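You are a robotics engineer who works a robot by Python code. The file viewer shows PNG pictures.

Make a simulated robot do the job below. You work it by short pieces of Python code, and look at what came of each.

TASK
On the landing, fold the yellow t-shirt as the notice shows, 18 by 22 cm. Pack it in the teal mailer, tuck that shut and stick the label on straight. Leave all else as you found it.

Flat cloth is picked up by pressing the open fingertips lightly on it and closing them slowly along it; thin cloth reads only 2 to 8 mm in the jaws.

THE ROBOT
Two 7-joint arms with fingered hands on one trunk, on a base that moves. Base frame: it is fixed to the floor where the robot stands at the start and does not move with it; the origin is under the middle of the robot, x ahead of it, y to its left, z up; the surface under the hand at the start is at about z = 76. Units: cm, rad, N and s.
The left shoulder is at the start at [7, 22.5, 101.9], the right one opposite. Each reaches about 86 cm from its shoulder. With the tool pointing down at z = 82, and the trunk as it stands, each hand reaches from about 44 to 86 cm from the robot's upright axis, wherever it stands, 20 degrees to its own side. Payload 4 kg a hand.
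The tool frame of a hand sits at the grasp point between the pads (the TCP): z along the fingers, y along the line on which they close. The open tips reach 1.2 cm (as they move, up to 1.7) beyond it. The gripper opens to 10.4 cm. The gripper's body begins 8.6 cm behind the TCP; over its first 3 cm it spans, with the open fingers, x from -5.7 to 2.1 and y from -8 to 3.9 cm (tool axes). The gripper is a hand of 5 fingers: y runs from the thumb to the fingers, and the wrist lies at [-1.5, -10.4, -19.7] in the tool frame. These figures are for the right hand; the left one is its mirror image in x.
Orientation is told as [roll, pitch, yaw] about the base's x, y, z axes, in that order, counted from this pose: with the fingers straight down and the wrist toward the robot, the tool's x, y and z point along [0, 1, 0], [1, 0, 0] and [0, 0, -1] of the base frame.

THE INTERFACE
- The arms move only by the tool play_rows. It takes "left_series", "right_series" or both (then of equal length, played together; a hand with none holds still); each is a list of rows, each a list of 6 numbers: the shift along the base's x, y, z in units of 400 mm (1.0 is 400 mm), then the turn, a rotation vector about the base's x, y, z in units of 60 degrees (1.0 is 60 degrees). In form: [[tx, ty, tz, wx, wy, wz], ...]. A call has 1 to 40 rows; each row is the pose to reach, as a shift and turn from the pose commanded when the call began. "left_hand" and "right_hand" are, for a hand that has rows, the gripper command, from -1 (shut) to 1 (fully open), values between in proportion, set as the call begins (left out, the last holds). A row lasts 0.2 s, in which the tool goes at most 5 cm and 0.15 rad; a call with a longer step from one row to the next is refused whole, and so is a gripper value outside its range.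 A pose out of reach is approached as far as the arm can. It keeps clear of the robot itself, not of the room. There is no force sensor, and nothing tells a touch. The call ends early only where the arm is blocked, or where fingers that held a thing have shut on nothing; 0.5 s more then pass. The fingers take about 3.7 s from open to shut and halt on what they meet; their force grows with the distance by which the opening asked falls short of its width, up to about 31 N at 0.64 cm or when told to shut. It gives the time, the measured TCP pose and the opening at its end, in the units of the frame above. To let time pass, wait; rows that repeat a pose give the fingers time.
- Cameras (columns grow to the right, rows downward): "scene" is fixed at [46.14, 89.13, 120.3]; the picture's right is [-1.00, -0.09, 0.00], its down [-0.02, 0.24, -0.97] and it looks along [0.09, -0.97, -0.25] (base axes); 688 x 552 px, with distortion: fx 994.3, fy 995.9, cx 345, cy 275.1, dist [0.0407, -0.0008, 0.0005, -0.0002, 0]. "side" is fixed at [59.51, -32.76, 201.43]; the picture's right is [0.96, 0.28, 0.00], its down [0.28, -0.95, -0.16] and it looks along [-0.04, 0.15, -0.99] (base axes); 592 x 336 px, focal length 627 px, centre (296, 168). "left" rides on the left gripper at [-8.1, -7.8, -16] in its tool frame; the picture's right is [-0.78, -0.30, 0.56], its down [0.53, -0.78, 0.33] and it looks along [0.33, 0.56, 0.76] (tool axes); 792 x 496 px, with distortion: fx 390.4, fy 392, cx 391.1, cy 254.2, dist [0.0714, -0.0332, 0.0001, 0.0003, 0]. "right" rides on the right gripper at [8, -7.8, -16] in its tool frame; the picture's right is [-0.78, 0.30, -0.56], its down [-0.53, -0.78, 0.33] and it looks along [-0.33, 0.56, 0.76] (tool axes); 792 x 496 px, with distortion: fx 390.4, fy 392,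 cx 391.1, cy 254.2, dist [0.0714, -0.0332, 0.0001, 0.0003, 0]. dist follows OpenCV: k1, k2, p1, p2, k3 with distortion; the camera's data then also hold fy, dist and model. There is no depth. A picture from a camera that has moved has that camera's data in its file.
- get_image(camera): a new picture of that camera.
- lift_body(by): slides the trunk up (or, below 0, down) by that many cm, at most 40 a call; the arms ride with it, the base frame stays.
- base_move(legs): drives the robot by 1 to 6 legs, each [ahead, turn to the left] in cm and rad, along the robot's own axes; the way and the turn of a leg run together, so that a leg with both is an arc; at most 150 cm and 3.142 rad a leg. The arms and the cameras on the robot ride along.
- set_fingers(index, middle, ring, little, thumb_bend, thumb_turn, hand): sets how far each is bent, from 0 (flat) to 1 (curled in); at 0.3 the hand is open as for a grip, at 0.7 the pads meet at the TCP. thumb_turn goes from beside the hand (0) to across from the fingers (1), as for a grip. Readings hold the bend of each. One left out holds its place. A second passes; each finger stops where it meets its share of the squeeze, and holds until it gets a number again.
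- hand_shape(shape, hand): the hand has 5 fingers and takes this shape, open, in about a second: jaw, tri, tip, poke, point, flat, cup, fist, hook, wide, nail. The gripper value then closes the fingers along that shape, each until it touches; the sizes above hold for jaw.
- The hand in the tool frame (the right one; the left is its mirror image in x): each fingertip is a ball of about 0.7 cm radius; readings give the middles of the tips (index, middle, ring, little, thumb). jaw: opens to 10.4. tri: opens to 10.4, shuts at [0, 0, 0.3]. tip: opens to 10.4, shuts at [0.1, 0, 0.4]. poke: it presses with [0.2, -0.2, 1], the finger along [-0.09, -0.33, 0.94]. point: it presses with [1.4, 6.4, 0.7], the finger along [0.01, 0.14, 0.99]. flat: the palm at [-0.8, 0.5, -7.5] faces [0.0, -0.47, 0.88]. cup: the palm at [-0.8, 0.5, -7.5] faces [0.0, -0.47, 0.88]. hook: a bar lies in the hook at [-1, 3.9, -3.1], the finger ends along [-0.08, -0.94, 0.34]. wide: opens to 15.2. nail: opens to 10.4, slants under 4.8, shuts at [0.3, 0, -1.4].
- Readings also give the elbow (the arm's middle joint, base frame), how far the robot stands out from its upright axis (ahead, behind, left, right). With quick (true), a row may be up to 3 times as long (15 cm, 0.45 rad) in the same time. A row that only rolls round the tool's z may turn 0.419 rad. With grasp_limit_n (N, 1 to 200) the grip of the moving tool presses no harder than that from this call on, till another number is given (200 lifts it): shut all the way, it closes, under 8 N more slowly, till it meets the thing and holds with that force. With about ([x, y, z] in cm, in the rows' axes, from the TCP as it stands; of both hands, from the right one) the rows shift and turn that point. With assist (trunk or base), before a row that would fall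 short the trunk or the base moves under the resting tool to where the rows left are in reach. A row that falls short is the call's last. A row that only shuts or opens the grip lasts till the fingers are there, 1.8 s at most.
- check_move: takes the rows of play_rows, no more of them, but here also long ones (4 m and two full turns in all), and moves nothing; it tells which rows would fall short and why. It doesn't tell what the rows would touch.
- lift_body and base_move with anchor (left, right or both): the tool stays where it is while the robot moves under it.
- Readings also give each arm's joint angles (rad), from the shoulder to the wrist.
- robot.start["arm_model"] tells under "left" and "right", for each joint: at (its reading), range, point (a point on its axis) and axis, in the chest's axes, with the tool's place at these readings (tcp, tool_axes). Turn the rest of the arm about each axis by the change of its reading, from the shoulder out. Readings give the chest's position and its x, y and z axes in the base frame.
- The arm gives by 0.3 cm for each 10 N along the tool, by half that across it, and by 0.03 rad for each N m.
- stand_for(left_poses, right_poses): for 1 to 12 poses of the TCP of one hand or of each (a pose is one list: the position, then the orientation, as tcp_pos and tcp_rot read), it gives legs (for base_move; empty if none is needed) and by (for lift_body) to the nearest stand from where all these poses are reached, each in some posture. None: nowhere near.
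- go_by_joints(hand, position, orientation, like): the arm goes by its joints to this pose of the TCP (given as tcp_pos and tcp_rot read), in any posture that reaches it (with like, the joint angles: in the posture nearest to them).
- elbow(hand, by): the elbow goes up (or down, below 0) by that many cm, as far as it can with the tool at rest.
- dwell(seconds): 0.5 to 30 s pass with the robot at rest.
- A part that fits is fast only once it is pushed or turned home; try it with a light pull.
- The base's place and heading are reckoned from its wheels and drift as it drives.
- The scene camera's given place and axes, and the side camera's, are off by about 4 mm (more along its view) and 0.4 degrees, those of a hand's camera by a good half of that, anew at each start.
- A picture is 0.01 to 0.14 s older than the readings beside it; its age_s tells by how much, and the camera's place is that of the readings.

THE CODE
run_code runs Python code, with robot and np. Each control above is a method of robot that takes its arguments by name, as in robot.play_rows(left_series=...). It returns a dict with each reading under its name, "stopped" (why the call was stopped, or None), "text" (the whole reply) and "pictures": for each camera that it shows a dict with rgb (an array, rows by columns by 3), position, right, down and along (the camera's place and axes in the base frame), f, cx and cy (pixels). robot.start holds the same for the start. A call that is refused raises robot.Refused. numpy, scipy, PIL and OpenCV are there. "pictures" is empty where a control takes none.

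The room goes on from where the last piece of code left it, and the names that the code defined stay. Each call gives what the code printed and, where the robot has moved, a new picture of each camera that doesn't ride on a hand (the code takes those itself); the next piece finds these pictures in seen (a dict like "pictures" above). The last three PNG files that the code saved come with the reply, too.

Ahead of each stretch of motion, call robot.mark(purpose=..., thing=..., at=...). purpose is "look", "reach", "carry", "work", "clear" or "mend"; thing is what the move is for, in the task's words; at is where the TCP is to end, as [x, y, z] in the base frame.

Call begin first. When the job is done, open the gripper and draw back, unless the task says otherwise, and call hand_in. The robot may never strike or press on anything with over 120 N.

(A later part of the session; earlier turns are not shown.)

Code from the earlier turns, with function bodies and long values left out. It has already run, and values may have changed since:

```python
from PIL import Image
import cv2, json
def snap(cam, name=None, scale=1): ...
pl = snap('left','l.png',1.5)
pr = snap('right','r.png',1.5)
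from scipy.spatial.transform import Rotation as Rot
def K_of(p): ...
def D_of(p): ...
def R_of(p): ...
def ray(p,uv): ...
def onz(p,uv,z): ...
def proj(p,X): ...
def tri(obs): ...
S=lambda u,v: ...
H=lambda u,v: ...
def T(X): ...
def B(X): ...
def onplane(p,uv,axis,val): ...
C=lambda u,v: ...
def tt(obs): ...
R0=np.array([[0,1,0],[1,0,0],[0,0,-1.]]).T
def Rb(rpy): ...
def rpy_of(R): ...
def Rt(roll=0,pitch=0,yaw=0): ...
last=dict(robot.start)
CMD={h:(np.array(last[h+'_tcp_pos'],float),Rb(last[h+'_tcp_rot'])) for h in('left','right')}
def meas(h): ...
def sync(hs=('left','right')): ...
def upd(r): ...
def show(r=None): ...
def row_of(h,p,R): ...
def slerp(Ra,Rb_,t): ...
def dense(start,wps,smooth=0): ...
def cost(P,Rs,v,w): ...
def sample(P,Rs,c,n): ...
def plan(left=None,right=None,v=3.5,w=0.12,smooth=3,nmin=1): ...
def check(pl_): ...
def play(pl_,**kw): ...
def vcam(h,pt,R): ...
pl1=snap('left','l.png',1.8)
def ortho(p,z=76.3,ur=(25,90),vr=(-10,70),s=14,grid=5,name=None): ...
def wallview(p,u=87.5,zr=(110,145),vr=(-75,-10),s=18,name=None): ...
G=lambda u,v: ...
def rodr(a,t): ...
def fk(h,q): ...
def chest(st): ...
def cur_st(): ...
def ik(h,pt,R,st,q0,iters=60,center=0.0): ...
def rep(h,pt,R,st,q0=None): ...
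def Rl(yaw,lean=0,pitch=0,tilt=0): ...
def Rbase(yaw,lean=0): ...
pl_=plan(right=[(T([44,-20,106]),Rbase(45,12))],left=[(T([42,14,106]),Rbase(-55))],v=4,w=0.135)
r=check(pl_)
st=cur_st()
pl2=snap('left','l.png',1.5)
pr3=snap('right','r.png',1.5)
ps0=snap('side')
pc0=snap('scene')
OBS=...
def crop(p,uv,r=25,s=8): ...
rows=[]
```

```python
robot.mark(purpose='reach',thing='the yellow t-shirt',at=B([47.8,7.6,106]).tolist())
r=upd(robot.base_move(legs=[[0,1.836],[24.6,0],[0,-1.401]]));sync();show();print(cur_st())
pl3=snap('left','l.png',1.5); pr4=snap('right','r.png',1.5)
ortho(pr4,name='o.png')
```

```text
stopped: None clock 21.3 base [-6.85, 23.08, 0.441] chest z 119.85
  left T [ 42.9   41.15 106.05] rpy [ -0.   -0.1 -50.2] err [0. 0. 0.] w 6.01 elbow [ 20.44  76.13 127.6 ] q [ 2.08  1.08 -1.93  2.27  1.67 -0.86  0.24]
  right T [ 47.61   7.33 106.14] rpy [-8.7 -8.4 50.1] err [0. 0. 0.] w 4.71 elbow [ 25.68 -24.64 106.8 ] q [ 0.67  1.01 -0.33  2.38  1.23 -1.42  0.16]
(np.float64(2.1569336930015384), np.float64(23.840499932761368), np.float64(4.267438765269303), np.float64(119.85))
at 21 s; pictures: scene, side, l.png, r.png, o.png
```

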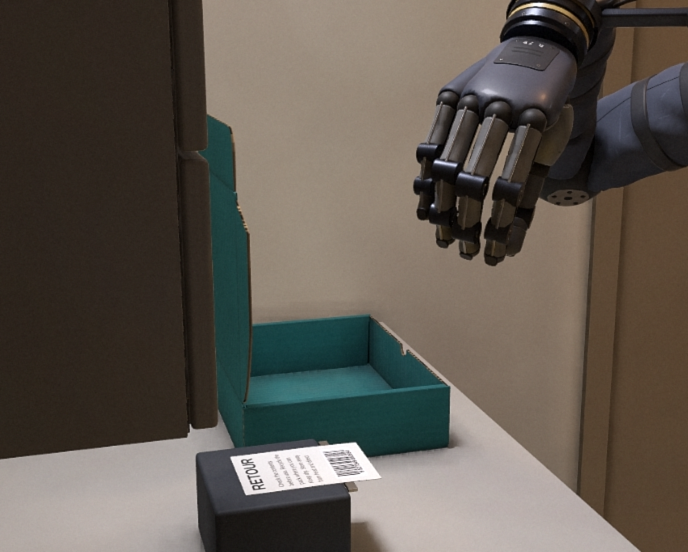

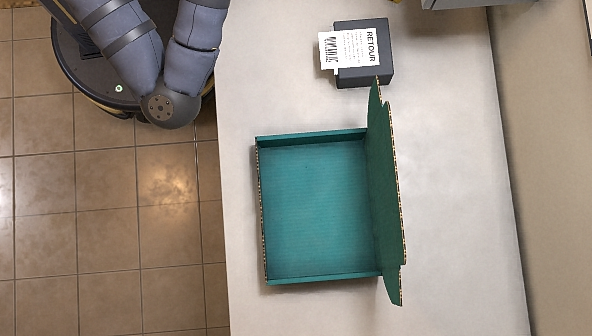

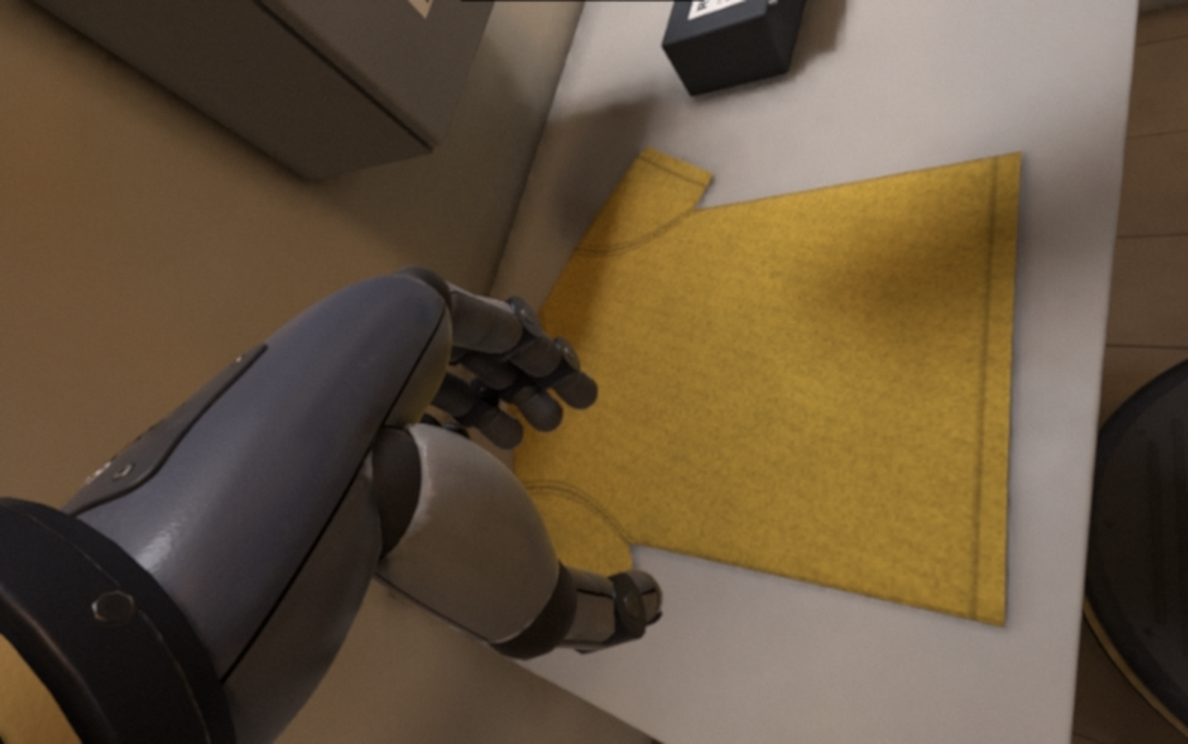

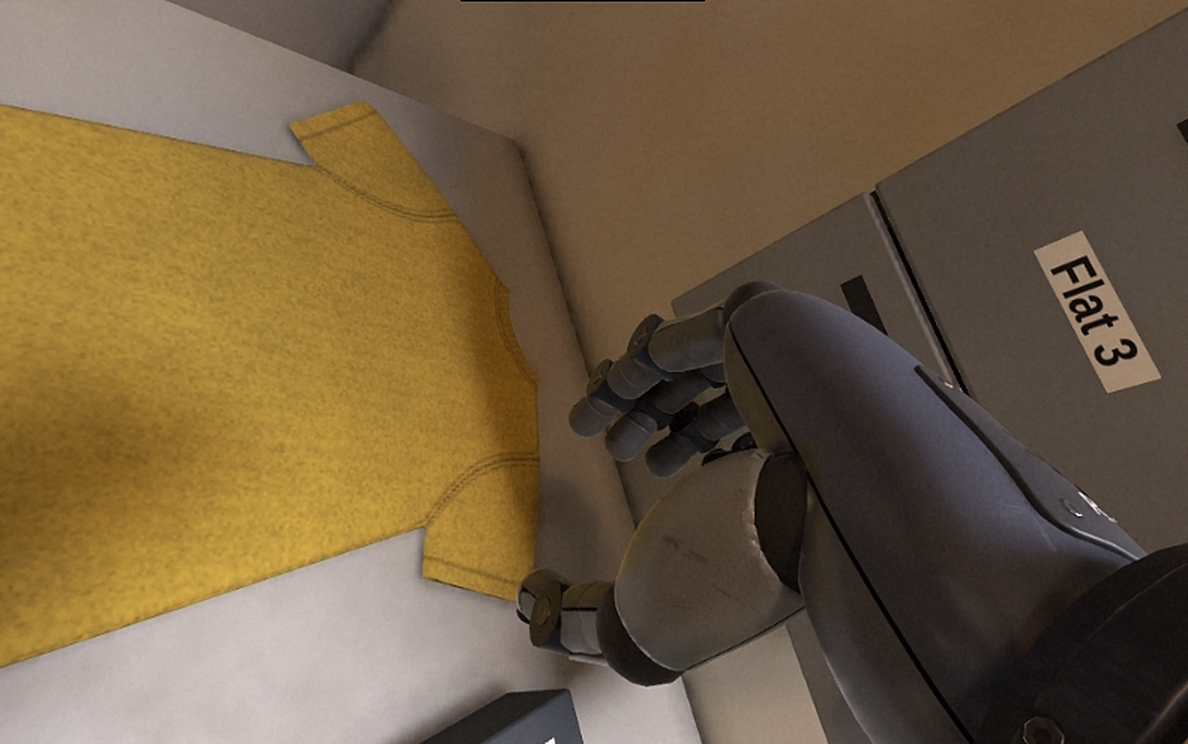

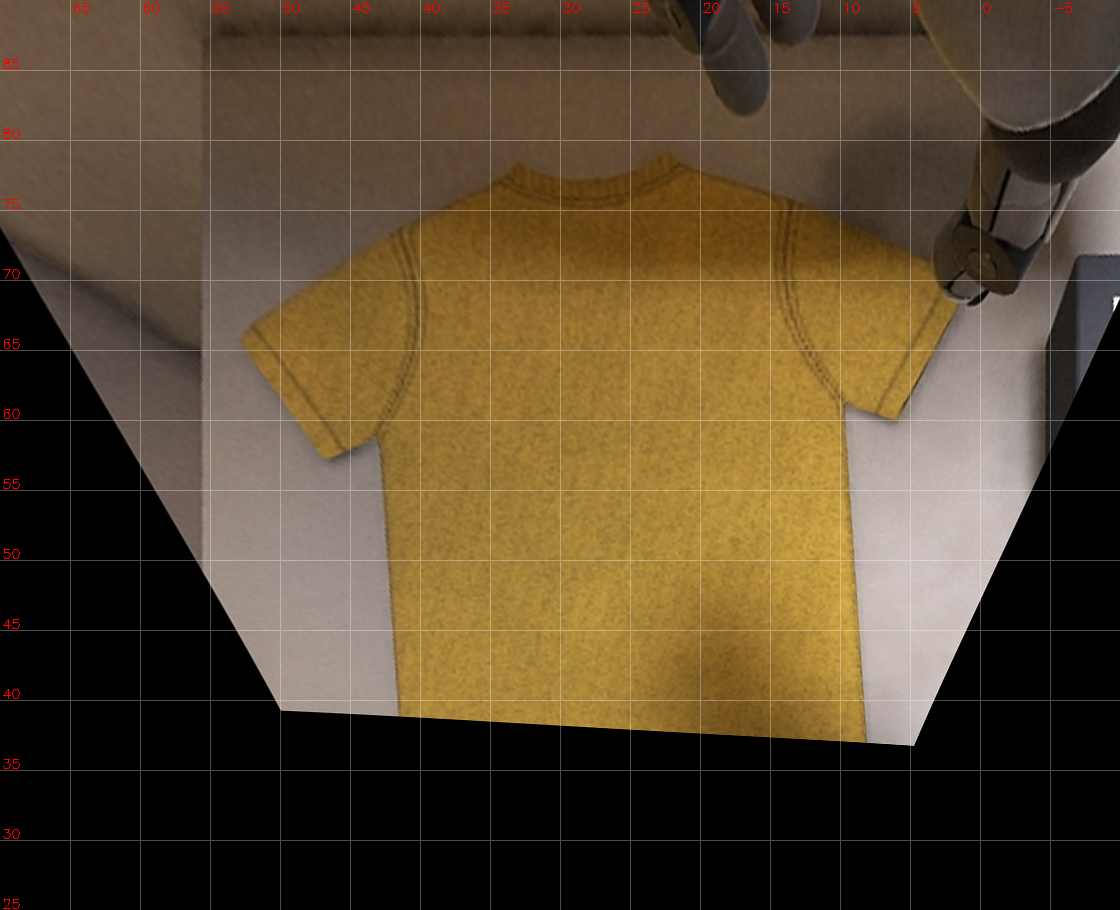

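```python
print('pitR',tt([(pl3,H(697,208)),(pr4,H(424,527))]))
print('pitL',tt([(pl3,H(632,544)),(pr4,H(316,166))]))
print('cuffRlo',tt([(pl3,H(714,176)),(pr4,H(422,577))]))
ZC=76.4
SH={}
for k,(p,uv) in dict(hemR=(pl3,(1021,152)),hemL=(pl3,(1005,627)),pitR=(pl3,(697,208)),pitL=(pl3,(632,544)),cuffRlo=(pl3,(714,176)),cuffRhi=(pl3,(646,147)),pitR2=(pr4,(424,527)),pitL2=(pr4,(316,166)),cuffRlo2=(pr4,(422,577)),cuffLlo=(pr4,(289,124)),cuffLhi=(pr4,(367,99)),neckL=(pr4,(510,290)),neckR=(pr4,(539,379))).items():
    SH[k]=onplane(p,[H(*uv)],2,ZC);print(k,SH[k])
print('letterbox corner',onplane(pl3,[H(432,150)],2,100.3),onplane(pr4,[H(671,302)],2,100.3),tt([(pl3,H(432,150)),(pr4,H(671,302))]))
print('edge',onplane(pl3,[H(1137,5),H(1072,740)],2,76.1))
print('disp',onplane(pl3,[H(693,96),H(788,72)],2,76.1))
ortho(pl3,name='o.png',z=ZC)
```

```text
pitR (array([61.2 ,  9.68, 76.16]), array([0.03, 0.03]))
pitL (array([58.86, 43.15, 76.17]), array([0.05, 0.05]))
cuffRlo (array([60.31,  5.97, 75.9 ]), array([0.04, 0.04]))
hemR [35.35  8.29 76.4 ]
hemL [32.95 41.18 76.4 ]
pitR [61.01  9.86 76.4 ]
pitL [58.67 43.15 76.4 ]
cuffRlo [60.05  6.34 76.4 ]
cuffRhi [69.68  1.18 76.4 ]
pitR2 [61.07  9.66 76.4 ]
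pitL2 [58.79 42.98 76.4 ]
cuffRlo2 [59.96  5.97 76.4 ]
cuffLlo [57.2  46.76 76.4 ]
cuffLhi [65.98 53.03 76.4 ]
neckL [78.39 32.89 76.4 ]
neckR [78.91 22.14 76.4 ]
letterbox corner [ 69.85  19.22 100.3 ] [ 68.77  18.91 100.3 ] (array([ 69.76,  19.21, 100.05]), array([0.26, 0.26]))
edge [[29.83 -3.09 76.1 ]
 [29.6  45.92 76.1 ]]
disp [[65.5  -4.68 76.1 ]
 [55.07 -4.74 76.1 ]]
at 21 s; pictures: o.png
```

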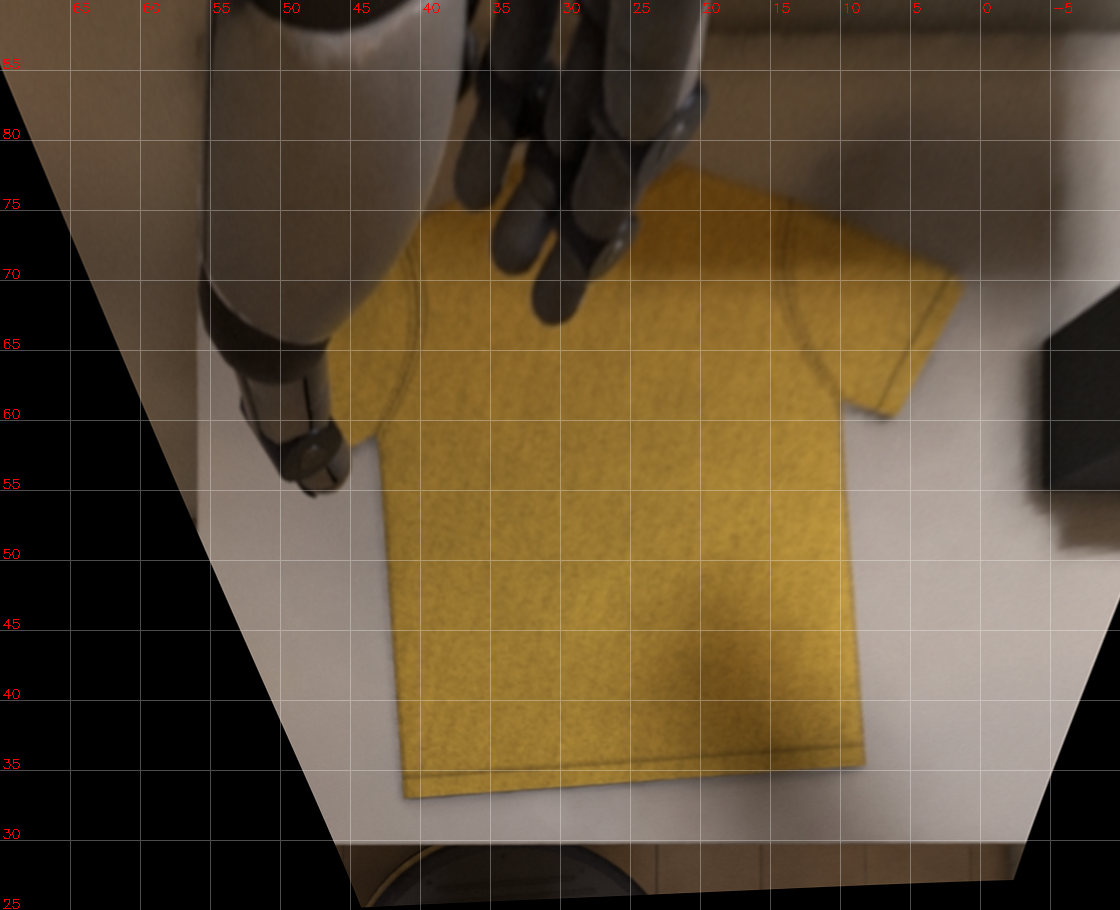

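```python
ZC=76.17
for k,(p,uv) in dict(hemR=(pl3,(1021,152)),hemL=(pl3,(1005,627)),pitR=(pr4,(424,527)),pitL=(pr4,(316,166)),cuffRlo=(pr4,(422,577)),cuffRhi=(pl3,(646,147)),cuffLlo=(pr4,(289,124)),cuffLhi=(pr4,(367,99)),neckL=(pr4,(510,290)),neckR=(pr4,(539,379))).items():
    SH[k]=onplane(p,[H(*uv)],2,ZC)
O=(SH['hemR']+SH['hemL'])[:2]/2;ax=(SH['pitR']+SH['pitL'])[:2]/2-O;SA=np.degrees(np.arctan2(ax[1],ax[0]));print(O,SA)
def W(t,s,z):
    a=np.radians(SA);return np.array([O[0]+t*np.cos(a)-s*np.sin(a),O[1]+t*np.sin(a)+s*np.cos(a),z])
def TS(X):
    a=np.radians(SA);d=np.array(X)[...,:2]-O;return np.stack([d[...,0]*np.cos(a)+d[...,1]*np.sin(a),-d[...,0]*np.sin(a)+d[...,1]*np.cos(a)],-1)
for k in 'hemR hemL pitR pitL cuffRlo cuffRhi cuffLlo cuffLhi neckL neckR'.split():print(k,TS(SH[k]))
def seg(a,b,r,n=5): return [np.r_[np.array(a)+(np.array(b)-np.array(a))*t,r] for t in np.linspace(0,1,n)]
def spheres(h,w=3.0):
    y=w/2+0.75
    s=[np.r_[-1.5,-10.4,-19.7,4.0]]+seg([-1.5,-10.4,-19.7],[-1.5,-7,-15],3.7,3)
    for x in(-4.2,-2.4,-0.8,0.7): s+=seg([x*0.7-0.4,-5,-12.2],[x,2.8,-8.0],1.7)
    for x,z in((0.6,0.4),(-1.1,0.4),(-2.7,0),(-4.3,-1.2)):
        s+=seg([x,3,-8],[x,3.2+y*0.55,-3.8+min(z,0)],1.05,4)+seg([x,3.2+y*0.55,-3.8+min(z,0)],[x,y,z],0.72,4)
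    s+=seg([0,-3.5,-10],[0,-2.8-0.45*y,-5],1.7,4)+seg([0,-2.8-0.45*y,-5],[0,-y,0.3],0.72,5)
    s+=[np.r_[8,-7.8,-16,0]+np.r_[0.5,-0.8,-1.1,2.4]]+seg([1,-8,-16],[8,-8.5,-17],0.9,4)
    s=np.array(s)
    if h=='left':s[:,0]*=-1
    return s
def hand_sph(h,pt,R,w=3.0):
    s=spheres(h,w);return np.c_[np.array(pt)+T(s[:,:3]@R.T),s[:,3]]
def boxd(s,lo,hi):
    d=np.maximum(np.maximum(np.array(lo)-s[:,:3],s[:,:3]-np.array(hi)),0);return (np.linalg.norm(d,axis=1)-s[:,3]).min()
OBST={'letter':([68.2,-11.5,100],[90,19.4,160]),'disp':([51.5,-17,76],[65.7,-4.6,83.7])}
def audit(pl_,w=3.0,every=2,st=None,q0=None):
    st=st or cur_st();q={h:np.array((q0 or {}).get(h,last[h+'_joint angles'])) for h in('left','right')}
    n=len(next(iter(pl_.values())));out={};mm=1e9
    for i in sorted(set(list(range(0,n,every))+[n-1])):
        Sx={}
        for h in('left','right'):
            p,R=pl_[h][i] if h in pl_ else CMD[h]
            q[h],e,m,pts=ik(h,T(p),R,st,q[h],iters=20,center=0.2)
            s=np.vstack([hand_sph(h,T(p),R,w),seg(pts[3],pts[5],4.2,6),seg(pts[1],pts[3],5,5)]);Sx[h]=s
            if h in pl_:
                o=out.setdefault(h,dict(err=0,margin=9,low=999))
                o['err']=max(o['err'],e);o['margin']=min(o['margin'],m);o['low']=min(o['low'],(s[:,2]-s[:,3]).min())
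                for k,(lo,hi) in OBST.items():o[k]=min(o.get(k,99),boxd(s,lo,hi))
        a,b=Sx['left'],Sx['right'];mm=min(mm,(np.linalg.norm(a[:,None,:3]-b[None,:,:3],axis=2)-a[:,None,3]-b[None,:,3]).min())
    for h,o in out.items():print(' ',h,{k:round(float(v),2) for k,v in o.items()})
    print('  between arms %.1f, rows %d'%(mm,n));return q
def rows_of(**k): return {h:[(B(p),R) for p,R in v] for h,v in k.items()}
def tipz(h,R,w=3.0):
    y=w/2+0.73;t=np.array([[0.62,y,0.39],[-1.08,y,0.37],[-2.68,y,0],[-4.28,y+.2,-1.2],[0,-y,0.3]])
    if h=='left':t[:,0]*=-1
    return T(t@R.T)
def arc(a,b,hgt,Ra,Rb_,n=14,pw=1.0):
    out=[]
    for i in range(1,n+1):
        th=np.pi*i/n;f=(1-np.cos(th))/2;f=0.5*f+0.5*i/n
        p=a+(b-a)*f;p[2]+=hgt*np.sin(th)**pw;out.append((p,slerp(Ra,Rb_,f)))
    return out
RgR=Rl(75,18,2.5);print(tipz('right',RgR));RgL=Rl(-124,0,1);print(tipz('left',RgL))
a=W(32.6,-21.3,77.1);b=W(32.6,2.2,78.3)
aL=W(3.1,-13.3,77);bL=W(3.1,-5.0,78)
for hg in(7,8.5):
    audit(rows_of(right=[(a,RgR)]+arc(a,b,hg,RgR,Rl(100,24)),left=[(aL,RgL)]+arc(aL,bL,3.3,RgL,Rl(-50))),w=0.5,every=1)
```

```text
[34.16 24.65] 3.937538118677546
hemR [  0.07 -16.57]
hemL [-0.07 16.57]
pitR [ 25.97 -16.79]
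pitL [25.98 16.79]
cuffRlo [ 24.59 -20.41]
cuffRhi [ 34.   -26.07]
cuffLlo [24.64 20.69]
cuffLhi [33.88 26.37]
neckL [44.94  5.31]
neckR [44.72 -5.5 ]
[[ 0.07  2.33 -0.28]
 [ 1.63  1.89  0.24]
 [ 2.98  1.46  1.07]
 [ 4.11  1.19  2.71]
 [-0.42 -2.14 -0.55]]
[[-1.76 -1.51 -0.35]
 [-0.36 -2.46 -0.33]
 [ 0.98 -3.35  0.04]
 [ 2.2  -4.39  1.24]
 [ 1.24  1.84 -0.34]]
  left {'err': 0.0, 'margin': 0.43, 'low': 75.9, 'letter': 18.82, 'disp': 14.6}
  right {'err': 0.0, 'margin': 0.6, 'low': 75.94, 'letter': 1.52, 'disp': 3.91}
  between arms 7.8, rows 15
  left {'err': 0.0, 'margin': 0.43, 'low': 75.9, 'letter': 18.82, 'disp': 14.6}
  right {'err': 0.0, 'margin': 0.6, 'low': 75.94, 'letter': 1.01, 'disp': 3.91}
  between arms 7.8, rows 15
at 21 s; pictures: none, as the robot has not moved
```

```python
def gv(w): return w/10.4*2-1
RgR=Rl(75,17,-1);RgL=Rl(-124,0,0.7)
print(tipz('right',RgR)[[0,1,4]],tipz('left',RgL)[[0,1,4]])
gR=W(32.3,-22.4,77.0);gL=W(2.2,-14.0,77.0)
print('right tips',TS(gR+tipz('right',RgR)),'left tips',TS(gL+tipz('left',RgL)))
pl_=plan(right=[([54,7,91],Rl(65,17)),([65,5,83],RgR),(gR+[0,0,2.2],RgR)],left=[([38,18,88],Rl(-105)),(gL+[0,0,4],RgL),(gL+[0,0,2.2],RgL)],smooth=5,v=3.2)
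audit(pl_);r=check(pl_)
if 'every row' in r['text']:
    robot.mark(purpose='reach',thing='the yellow t-shirt (right sleeve and hem corner)',at=B(gR).tolist())
    play(pl_,left_hand=gv(3.0),right_hand=gv(3.0));show()
    for h in('left','right'):print(last[h+'_fingertips'],last[h+'_bend'])
    pl4=snap('left','l.png',1.5); pr5=snap('right','r.png',1.5)
```

```text
[[ 0.1   2.31 -0.42]
 [ 1.67  1.87  0.08]
 [-0.48 -2.16 -0.42]] [[-1.76 -1.51 -0.36]
 [-0.35 -2.46 -0.34]
 [ 1.24  1.85 -0.33]]
right tips [[ 32.56 -20.1 ]
 [ 34.09 -20.65]
 [ 35.43 -21.15]
 [ 36.6  -21.43]
 [ 31.68 -24.52]] left tips [[  0.34 -15.38]
 [  1.68 -16.43]
 [  2.94 -17.41]
 [  4.09 -18.54]
 [  3.57 -12.24]]
  left {'err': 0.0, 'margin': 0.24, 'low': 78.11, 'letter': 19.5, 'disp': 15.01}
  right {'err': 0.0, 'margin': 0.17, 'low': 78.06, 'letter': 3.31, 'disp': 3.82}
  between arms 10.5, rows 13
13 rows: every row is in reach
left fingertips at the last pose, as now bent (base frame): [[29.5, 20.0, 78.9], [31.2, 19.6, 78.9], [32.7, 19.1, 79.3], [34.3, 18.7, 80.5], [31.8, 27.1, 78.9]]
right fingertips at the last pose, as now bent (base frame): [[61.0, 31.5, 78.8], [62.6, 31.7, 79.3], [64.0, 31.8, 80.1], [65.2, 32.1, 81.8], [62.2, 25.5, 78.7]]
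stopped: None clock 24.4 base [-6.85, 23.08, 0.443] chest z 119.8
  left T [37.3  10.83 79.19] rpy [  -0.3   -0.8 -123.9] err [-0.02  0.   -0.01] w 2.94 elbow [ 38.69  47.49 109.3 ] q [ 1.26  0.   -1.87  1.42  1.9  -0.81 -1.05]
  right T [67.96  4.49 79.12] rpy [-16.5  -3.5  75.2] err [ 0.04 -0.02 -0.08] w 2.88 elbow [ 31.14 -14.31  99.3 ] q [ 0.69  0.6  -0.64  1.2   1.34 -0.99 -1.23]
[[-0.64, 2.13, 0.45], [1.09, 2.22, 0.45], [2.57, 2.18, 0.02], [4.2, 2.55, -1.19], [0.07, -2.21, 0.33]] [0.58, 0.59, 0.59, 0.58, 0.59, 1.0]
[[0.57, 2.18, 0.37], [-1.05, 2.18, 0.39], [-2.76, 2.31, 0.02], [-4.26, 2.49, -1.21], [0.05, -2.3, 0.31]] [0.58, 0.58, 0.58, 0.58, 0.59, 1.0]
at 24 s; pictures: scene, side, l.png, r.png
```

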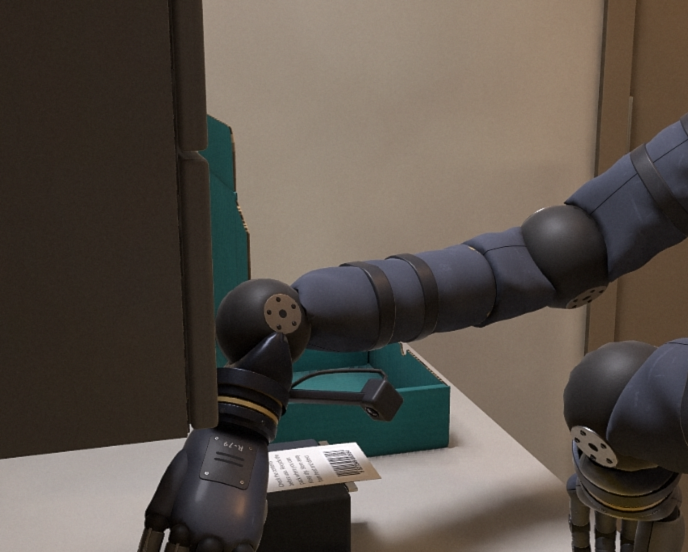

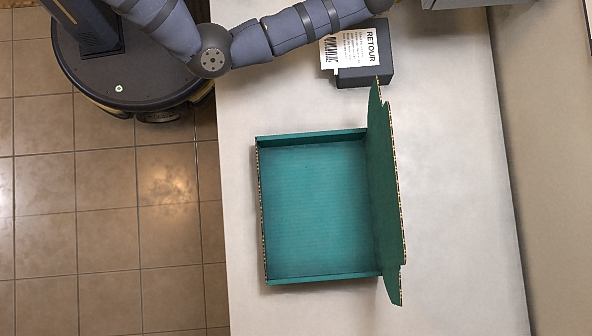

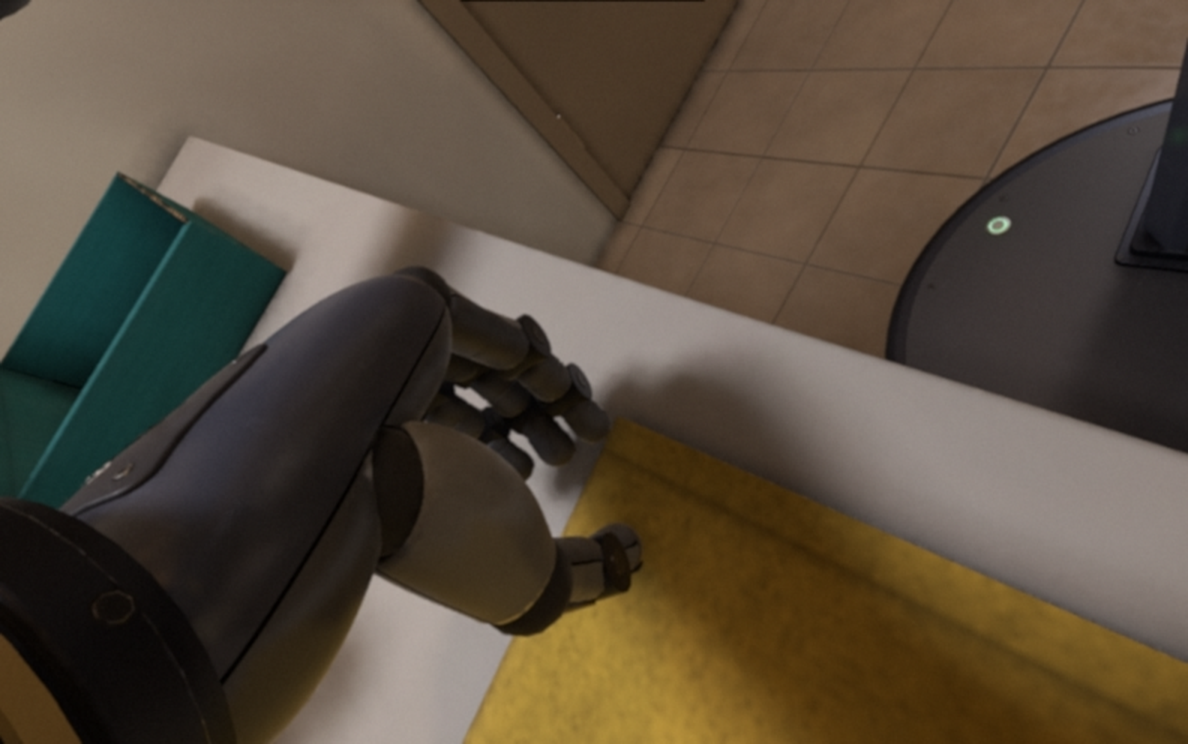

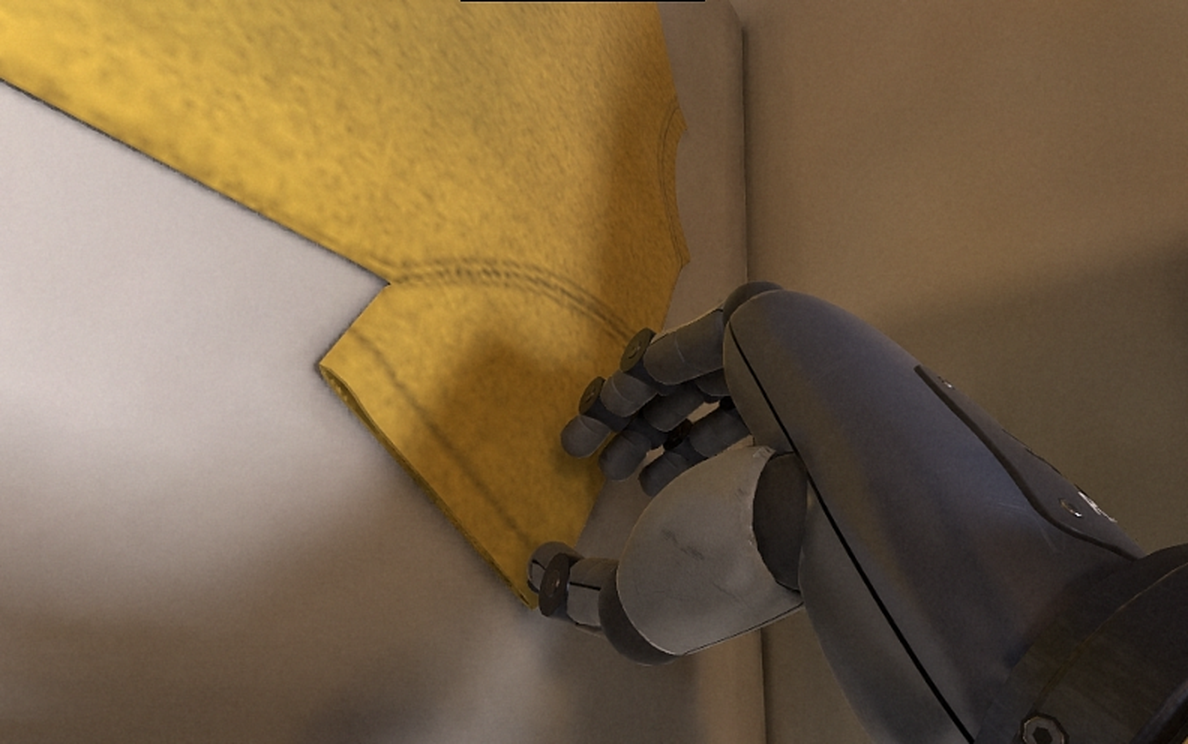

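```python
X,e=tt([(pl4,H(617,418)),(pl3,H(1021,152))]);print('hemR',X,e,TS(X))
print(TS(onplane(pl4,[H(617,418),H(1187,655),H(465,743)],2,76.17)))
X,e=tt([(pr5,H(390,283)),(pr4,H(424,527)),(pl3,H(697,208))]);print('pit',X,e,TS(X))
X,e=tt([(pr5,H(320,367)),(pr4,H(422,577)),(pl3,H(714,176))]);print('cufflo',X,e,TS(X))
X,e=tt([(pr5,H(533,608)),(pl3,H(646,147))]);print('cuffhi',X,e,TS(X))
def zoom(p,c,r=(110,80),s=6):
    M=np.array([[s,0,(r[0]-c[0])*s],[0,s,(r[1]-c[1])*s]],float)
    return cv2.warpAffine(p['rgb'],M,(int(2*r[0]*s),int(2*r[1]*s)),flags=cv2.INTER_CUBIC)
def bright(im,g=0.7): return (255*(im/255.)**g).astype(np.uint8)
Image.fromarray(bright(zoom(pr5,(290,320),(110,100),5))).save('z.png')
ortho(pr5,z=76.17,ur=(52,82),vr=(-5,25),s=30,name='o.png');
```

```text
hemR [34.91 12.25 81.93] [0.1 0.1] [ -0.1  -12.42]
[[ -0.48 -16.82]
 [ -0.78  -0.58]
 [ 12.81 -16.69]]
pit [61.21  9.72 76.28] [0.15 0.07 0.1 ] [ 25.95 -16.74]
cufflo [60.12  6.14 76.24] [0.12 0.17 0.08] [ 24.63 -20.25]
cuffhi [69.61  1.21 76.38] [0.07 0.07] [ 33.75 -25.82]
at 24 s; pictures: z.png, o.png
```

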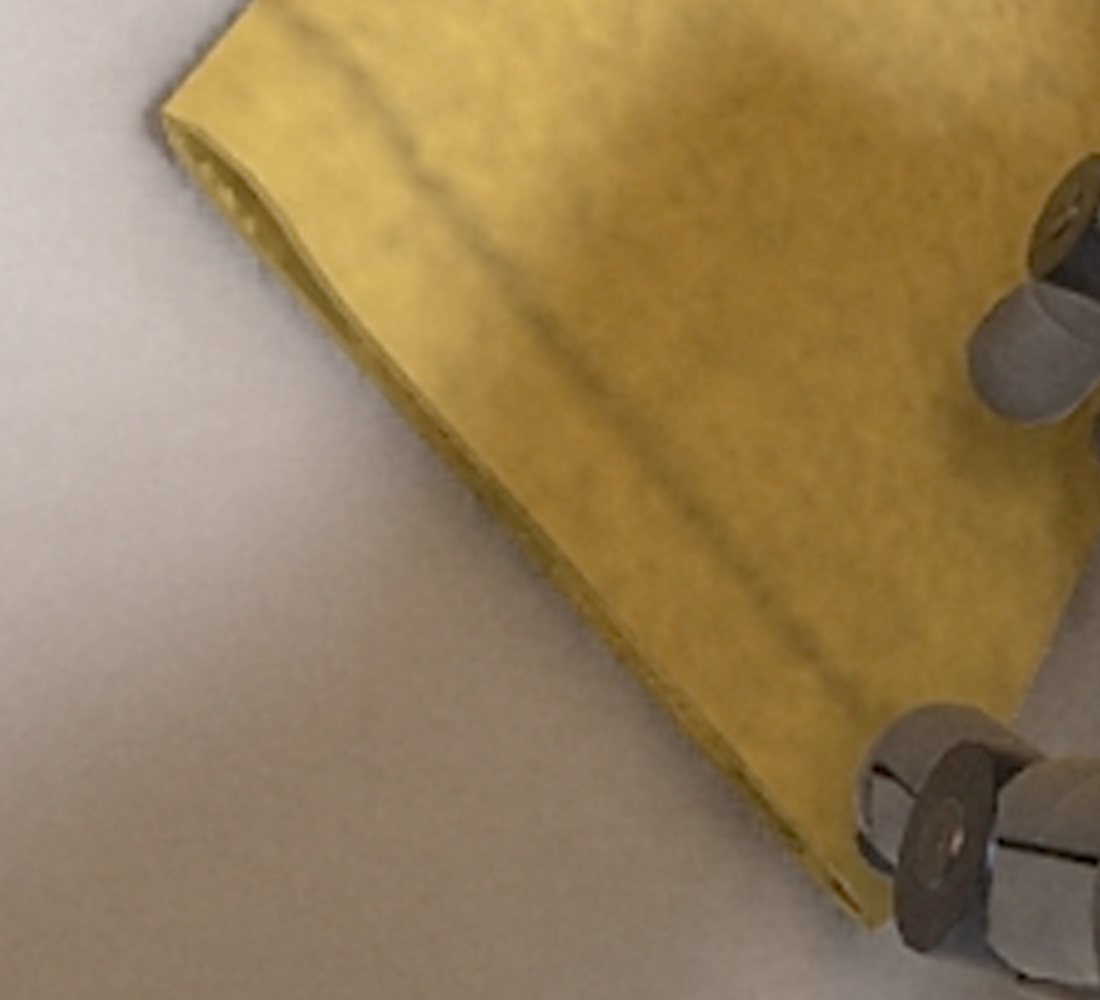

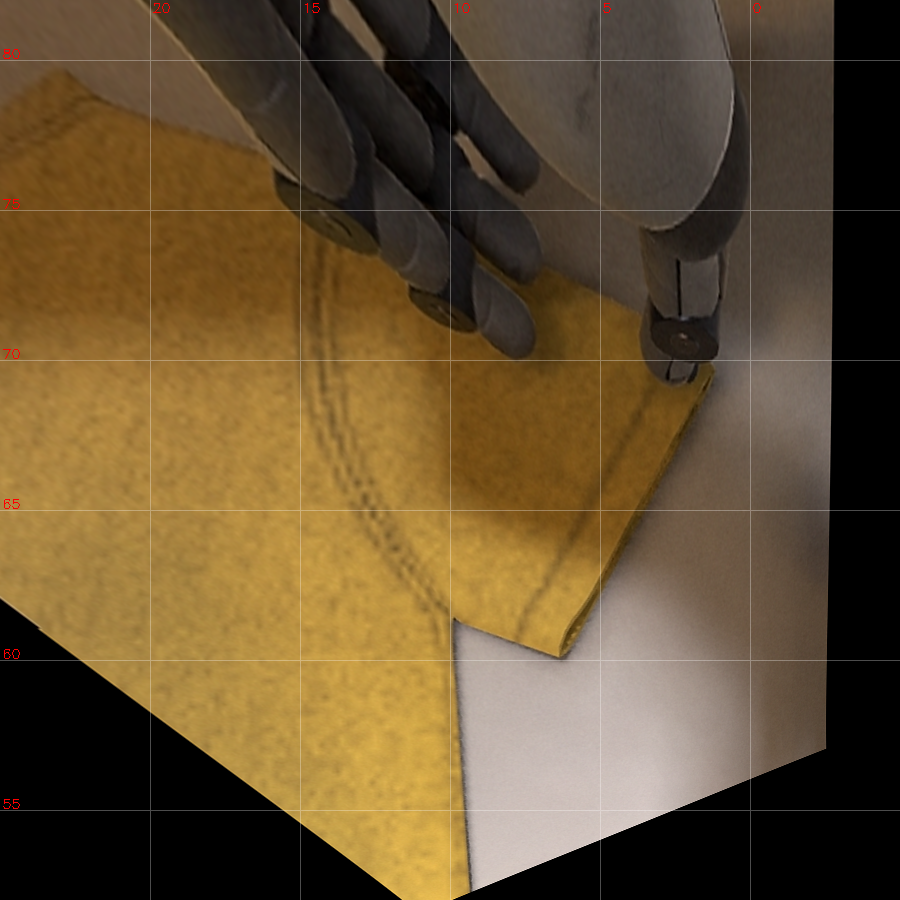

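```python
gR=W(32.7,-22.2,77.08);gL=W(2.1,-14.0,77.02)
play(plan(right=[(gR,RgR)],left=[(gL,RgL)],v=0.7));show()
for h in('left','right'):print(last[h+'_fingertips'],last[h+'_bend'])
def both(name='z.png',c=(385,320),r=(120,110),s=3.2,g=0.7):
    a=snap('left');b=snap('right')
    Image.fromarray(bright(np.hstack([zoom(a,c,r,s),zoom(b,(792-c[0],c[1]),r,s)]),g)).save(name);return a,b
a,b=both()
```

```text
stopped: None clock 25.6 base [-6.85, 23.08, 0.443] chest z 119.83
  left T [37.15 10.72 77.32] rpy [   0.1   -0.7 -123.9] err [-0.07 -0.1   0.3 ] w 2.98 elbow [ 38.19  47.04 108.  ] q [ 1.22 -0.01 -1.88  1.38  1.88 -0.8  -1.08]
  right T [68.3   4.75 77.51] rpy [-16.8  -3.5  75. ] err [-0.01  0.01  0.43] w 2.91 elbow [ 31.41 -13.34  98.8 ] q [ 0.68  0.57 -0.64  1.13  1.34 -0.96 -1.28]
[[-0.64, 2.13, 0.45], [1.09, 2.22, 0.45], [2.57, 2.18, 0.02], [4.2, 2.55, -1.19], [0.19, -2.3, 0.28]] [0.59, 0.59, 0.59, 0.58, 0.58, 1.0]
[[0.57, 2.18, 0.37], [-1.05, 2.18, 0.39], [-2.76, 2.31, 0.02], [-4.26, 2.49, -1.21], [-0.06, -2.36, 0.32]] [0.58, 0.58, 0.58, 0.58, 0.58, 1.0]
at 26 s; pictures: scene, side, z.png
```

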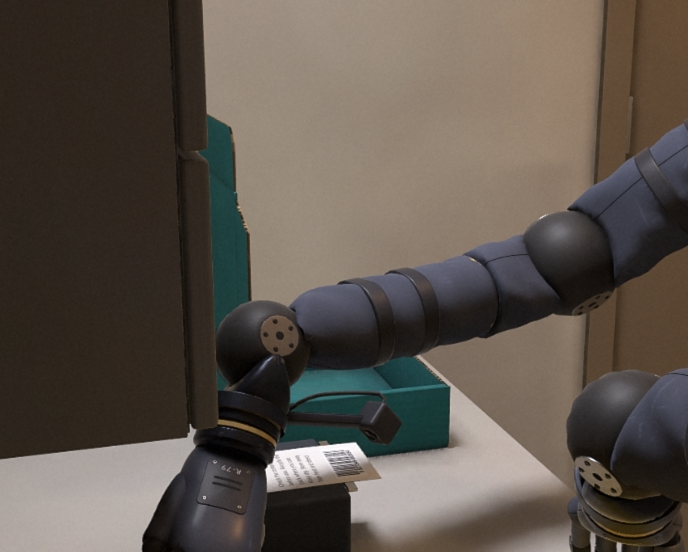

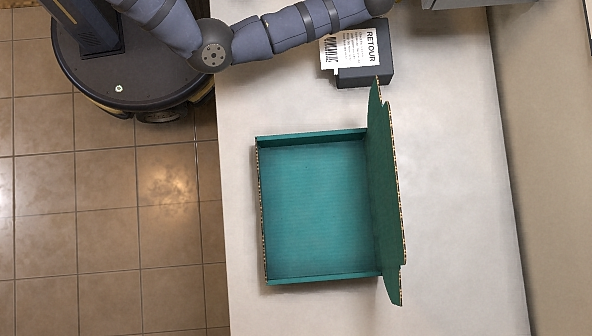

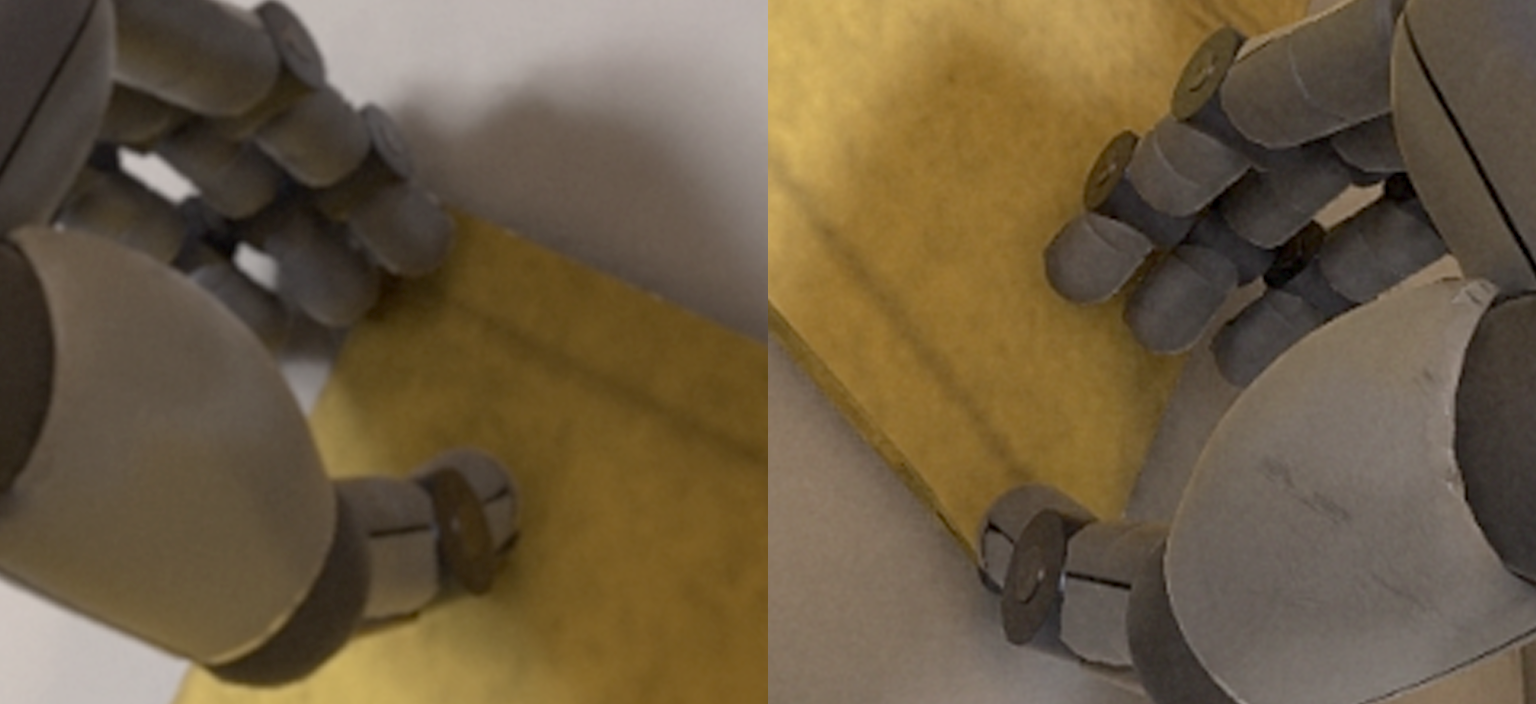

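```python
robot.mark(purpose='work',thing='the yellow t-shirt (pinch the right side)',at=B(gR).tolist())
def ydir(R):
    y=T(R[:,1]);y[2]=0;return y/np.linalg.norm(y)
RgR=Rl(75,17,-3.5);RgL=Rl(-124,0,-0.8)
fr=[0.18,0.37,0.56,0.75,0.92,1,1]
rows=rows_of(right=[(gR+ydir(RgR)*1.3*f+[0,0,0.15],RgR) for f in fr],left=[(gL-ydir(RgL)*1.3*f+[0,0,0.08],RgL) for f in fr])
play(rows,left_hand=-1,right_hand=-1);show()
for h in('left','right'):print(last[h+'_fingertips'],last[h+'_bend'])
a,b=both()
```

```text
stopped: None clock 27.5 base [-6.85, 23.08, 0.443] chest z 119.8
  left T [37.87 11.84 77.37] rpy [   0.3    0.8 -124. ] err [-0.08 -0.06  0.27] w 0.0 elbow [ 38.35  47.73 108.5 ] q [ 1.24  0.01 -1.89  1.4   1.86 -0.81 -1.07]
  right T [68.69  6.02 77.51] rpy [-16.6  -1.   74.7] err [0.04 0.03 0.28] w 0.0 elbow [ 32.29 -12.4   99.1 ] q [ 0.72  0.55 -0.68  1.13  1.26 -0.97 -1.21]
[[-0.6, 0.18, 0.43], [1.13, 0.18, 0.52], [2.7, -0.06, 0.09], [4.28, 0.09, -1.31], [-0.05, -0.72, 0.47]] [0.7, 0.71, 0.72, 0.72, 0.7, 1.0]
[[0.57, 0.31, 0.36], [-1.35, 0.14, 0.43], [-2.79, -0.15, 0.0], [-4.36, 0.24, -1.18], [-0.06, -0.99, 0.34]] [0.7, 0.71, 0.72, 0.72, 0.7, 1.0]
at 28 s; pictures: scene, side, z.png
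```

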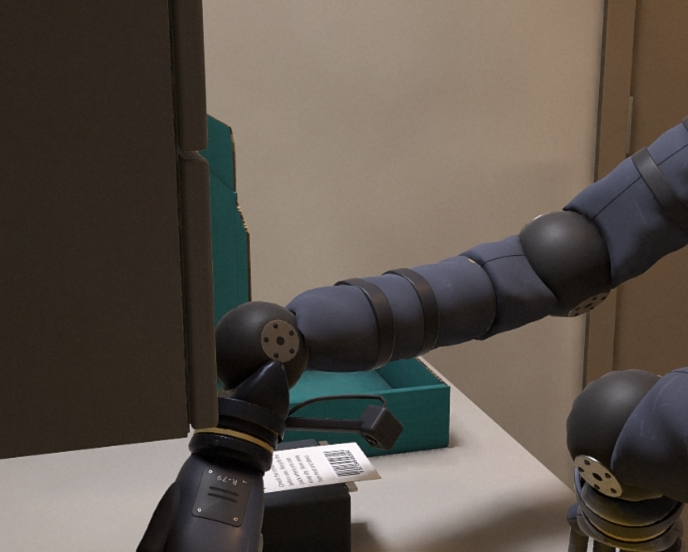

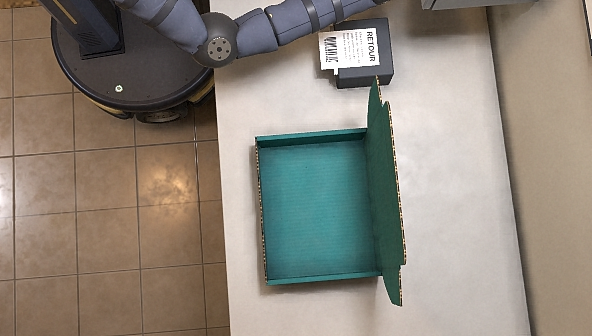

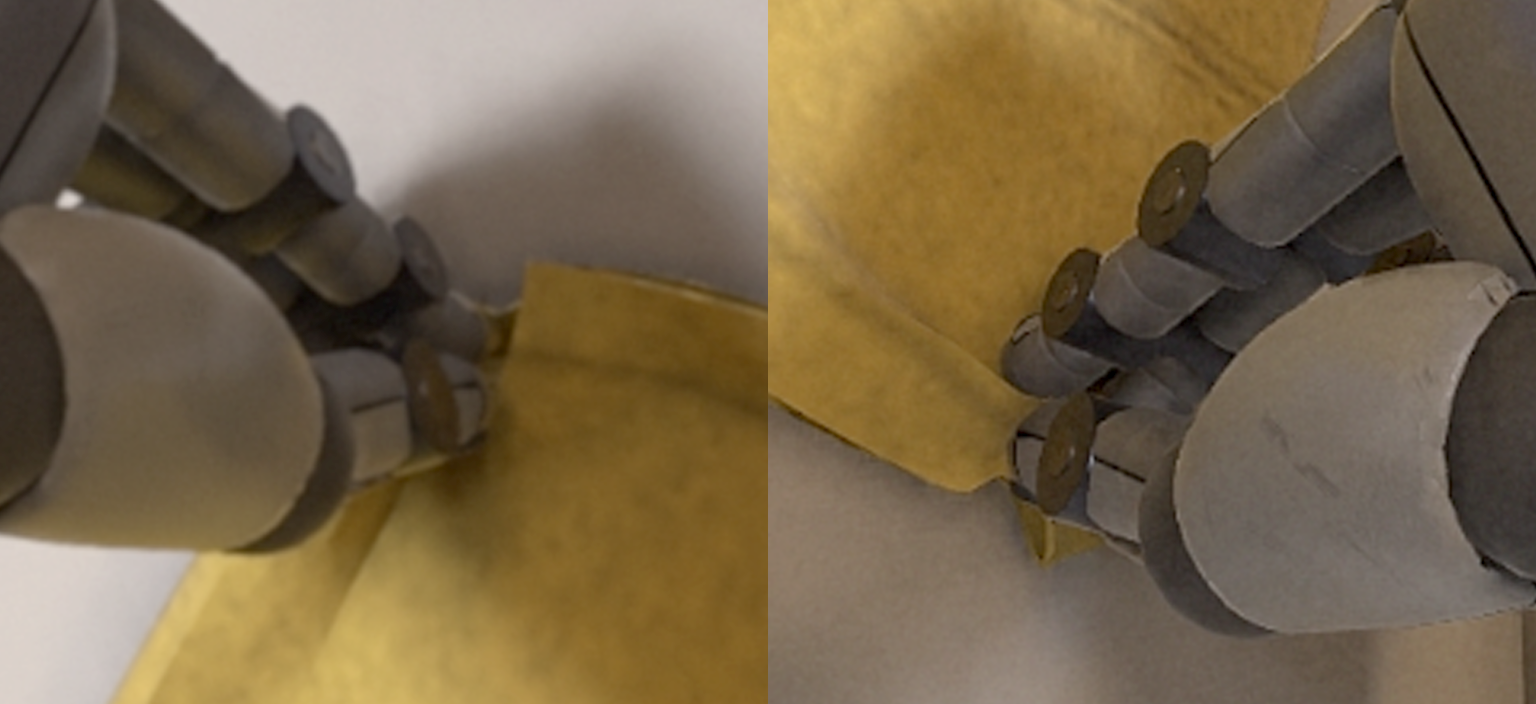

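```python
aR=T(CMD['right'][0]);aL=T(CMD['left'][0]);print(TS(aR),TS(aL))
bR=W(33.0,2.0,78.6);bL=W(2.9,-5.2,78.2)
AR=arc(aR,bR,7.5,RgR,Rl(100,24),n=18);AL=arc(aL,bL,3.2,RgL,Rl(-52),n=18)
audit(rows_of(right=AR,left=AL),w=0.3);check(rows_of(right=AR,left=AL))
robot.mark(purpose='work',thing='the yellow t-shirt (fold the right side in)',at=B(bR).tolist())
play(rows_of(right=AR[:5],left=AL[:5]));show()
a=snap('left','l.png',1.5); b=snap('right','r.png',1.5)
```

```text
[ 33.13 -20.97] [  2.9  -12.97]
  left {'err': 0.0, 'margin': 0.45, 'low': 76.56, 'letter': 19.58, 'disp': 15.1}
  right {'err': 0.0, 'margin': 0.59, 'low': 77.21, 'letter': 0.77, 'disp': 6.84}
  between arms 8.4, rows 18
18 rows: every row is in reach
left fingertips at the last pose, as now bent (base frame): [[27.8, 31.1, 77.8], [28.0, 32.8, 78.0], [29.2, 34.1, 78.1], [30.2, 35.4, 79.5], [27.9, 31.8, 78.1]]
right fingertips at the last pose, as now bent (base frame): [[51.6, 50.9, 77.9], [53.0, 51.6, 78.6], [54.3, 52.2, 79.7], [54.9, 53.0, 81.4], [52.7, 50.3, 78.4]]
stopped: None clock 29.9 base [-6.85, 23.08, 0.443] chest z 119.92
  left T [37.8  13.63 79.82] rpy [   0.     0.3 -107.6] err [-0.03 -0.04  0.02] w 0.0 elbow [ 39.17  51.27 112.3 ] q [ 1.36  0.11 -1.97  1.63  1.69 -0.59 -0.6 ]
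  right T [68.27 11.22 83.3 ] rpy [-18.   -0.1  80.3] err [ 0.01 -0.01  0.01] w 0.0 elbow [ 33.89 -11.62 100.4 ] q [ 0.79  0.52 -0.72  1.27  1.21 -1.07 -1.09]
at 30 s; pictures: scene, side, l.png, r.png
```

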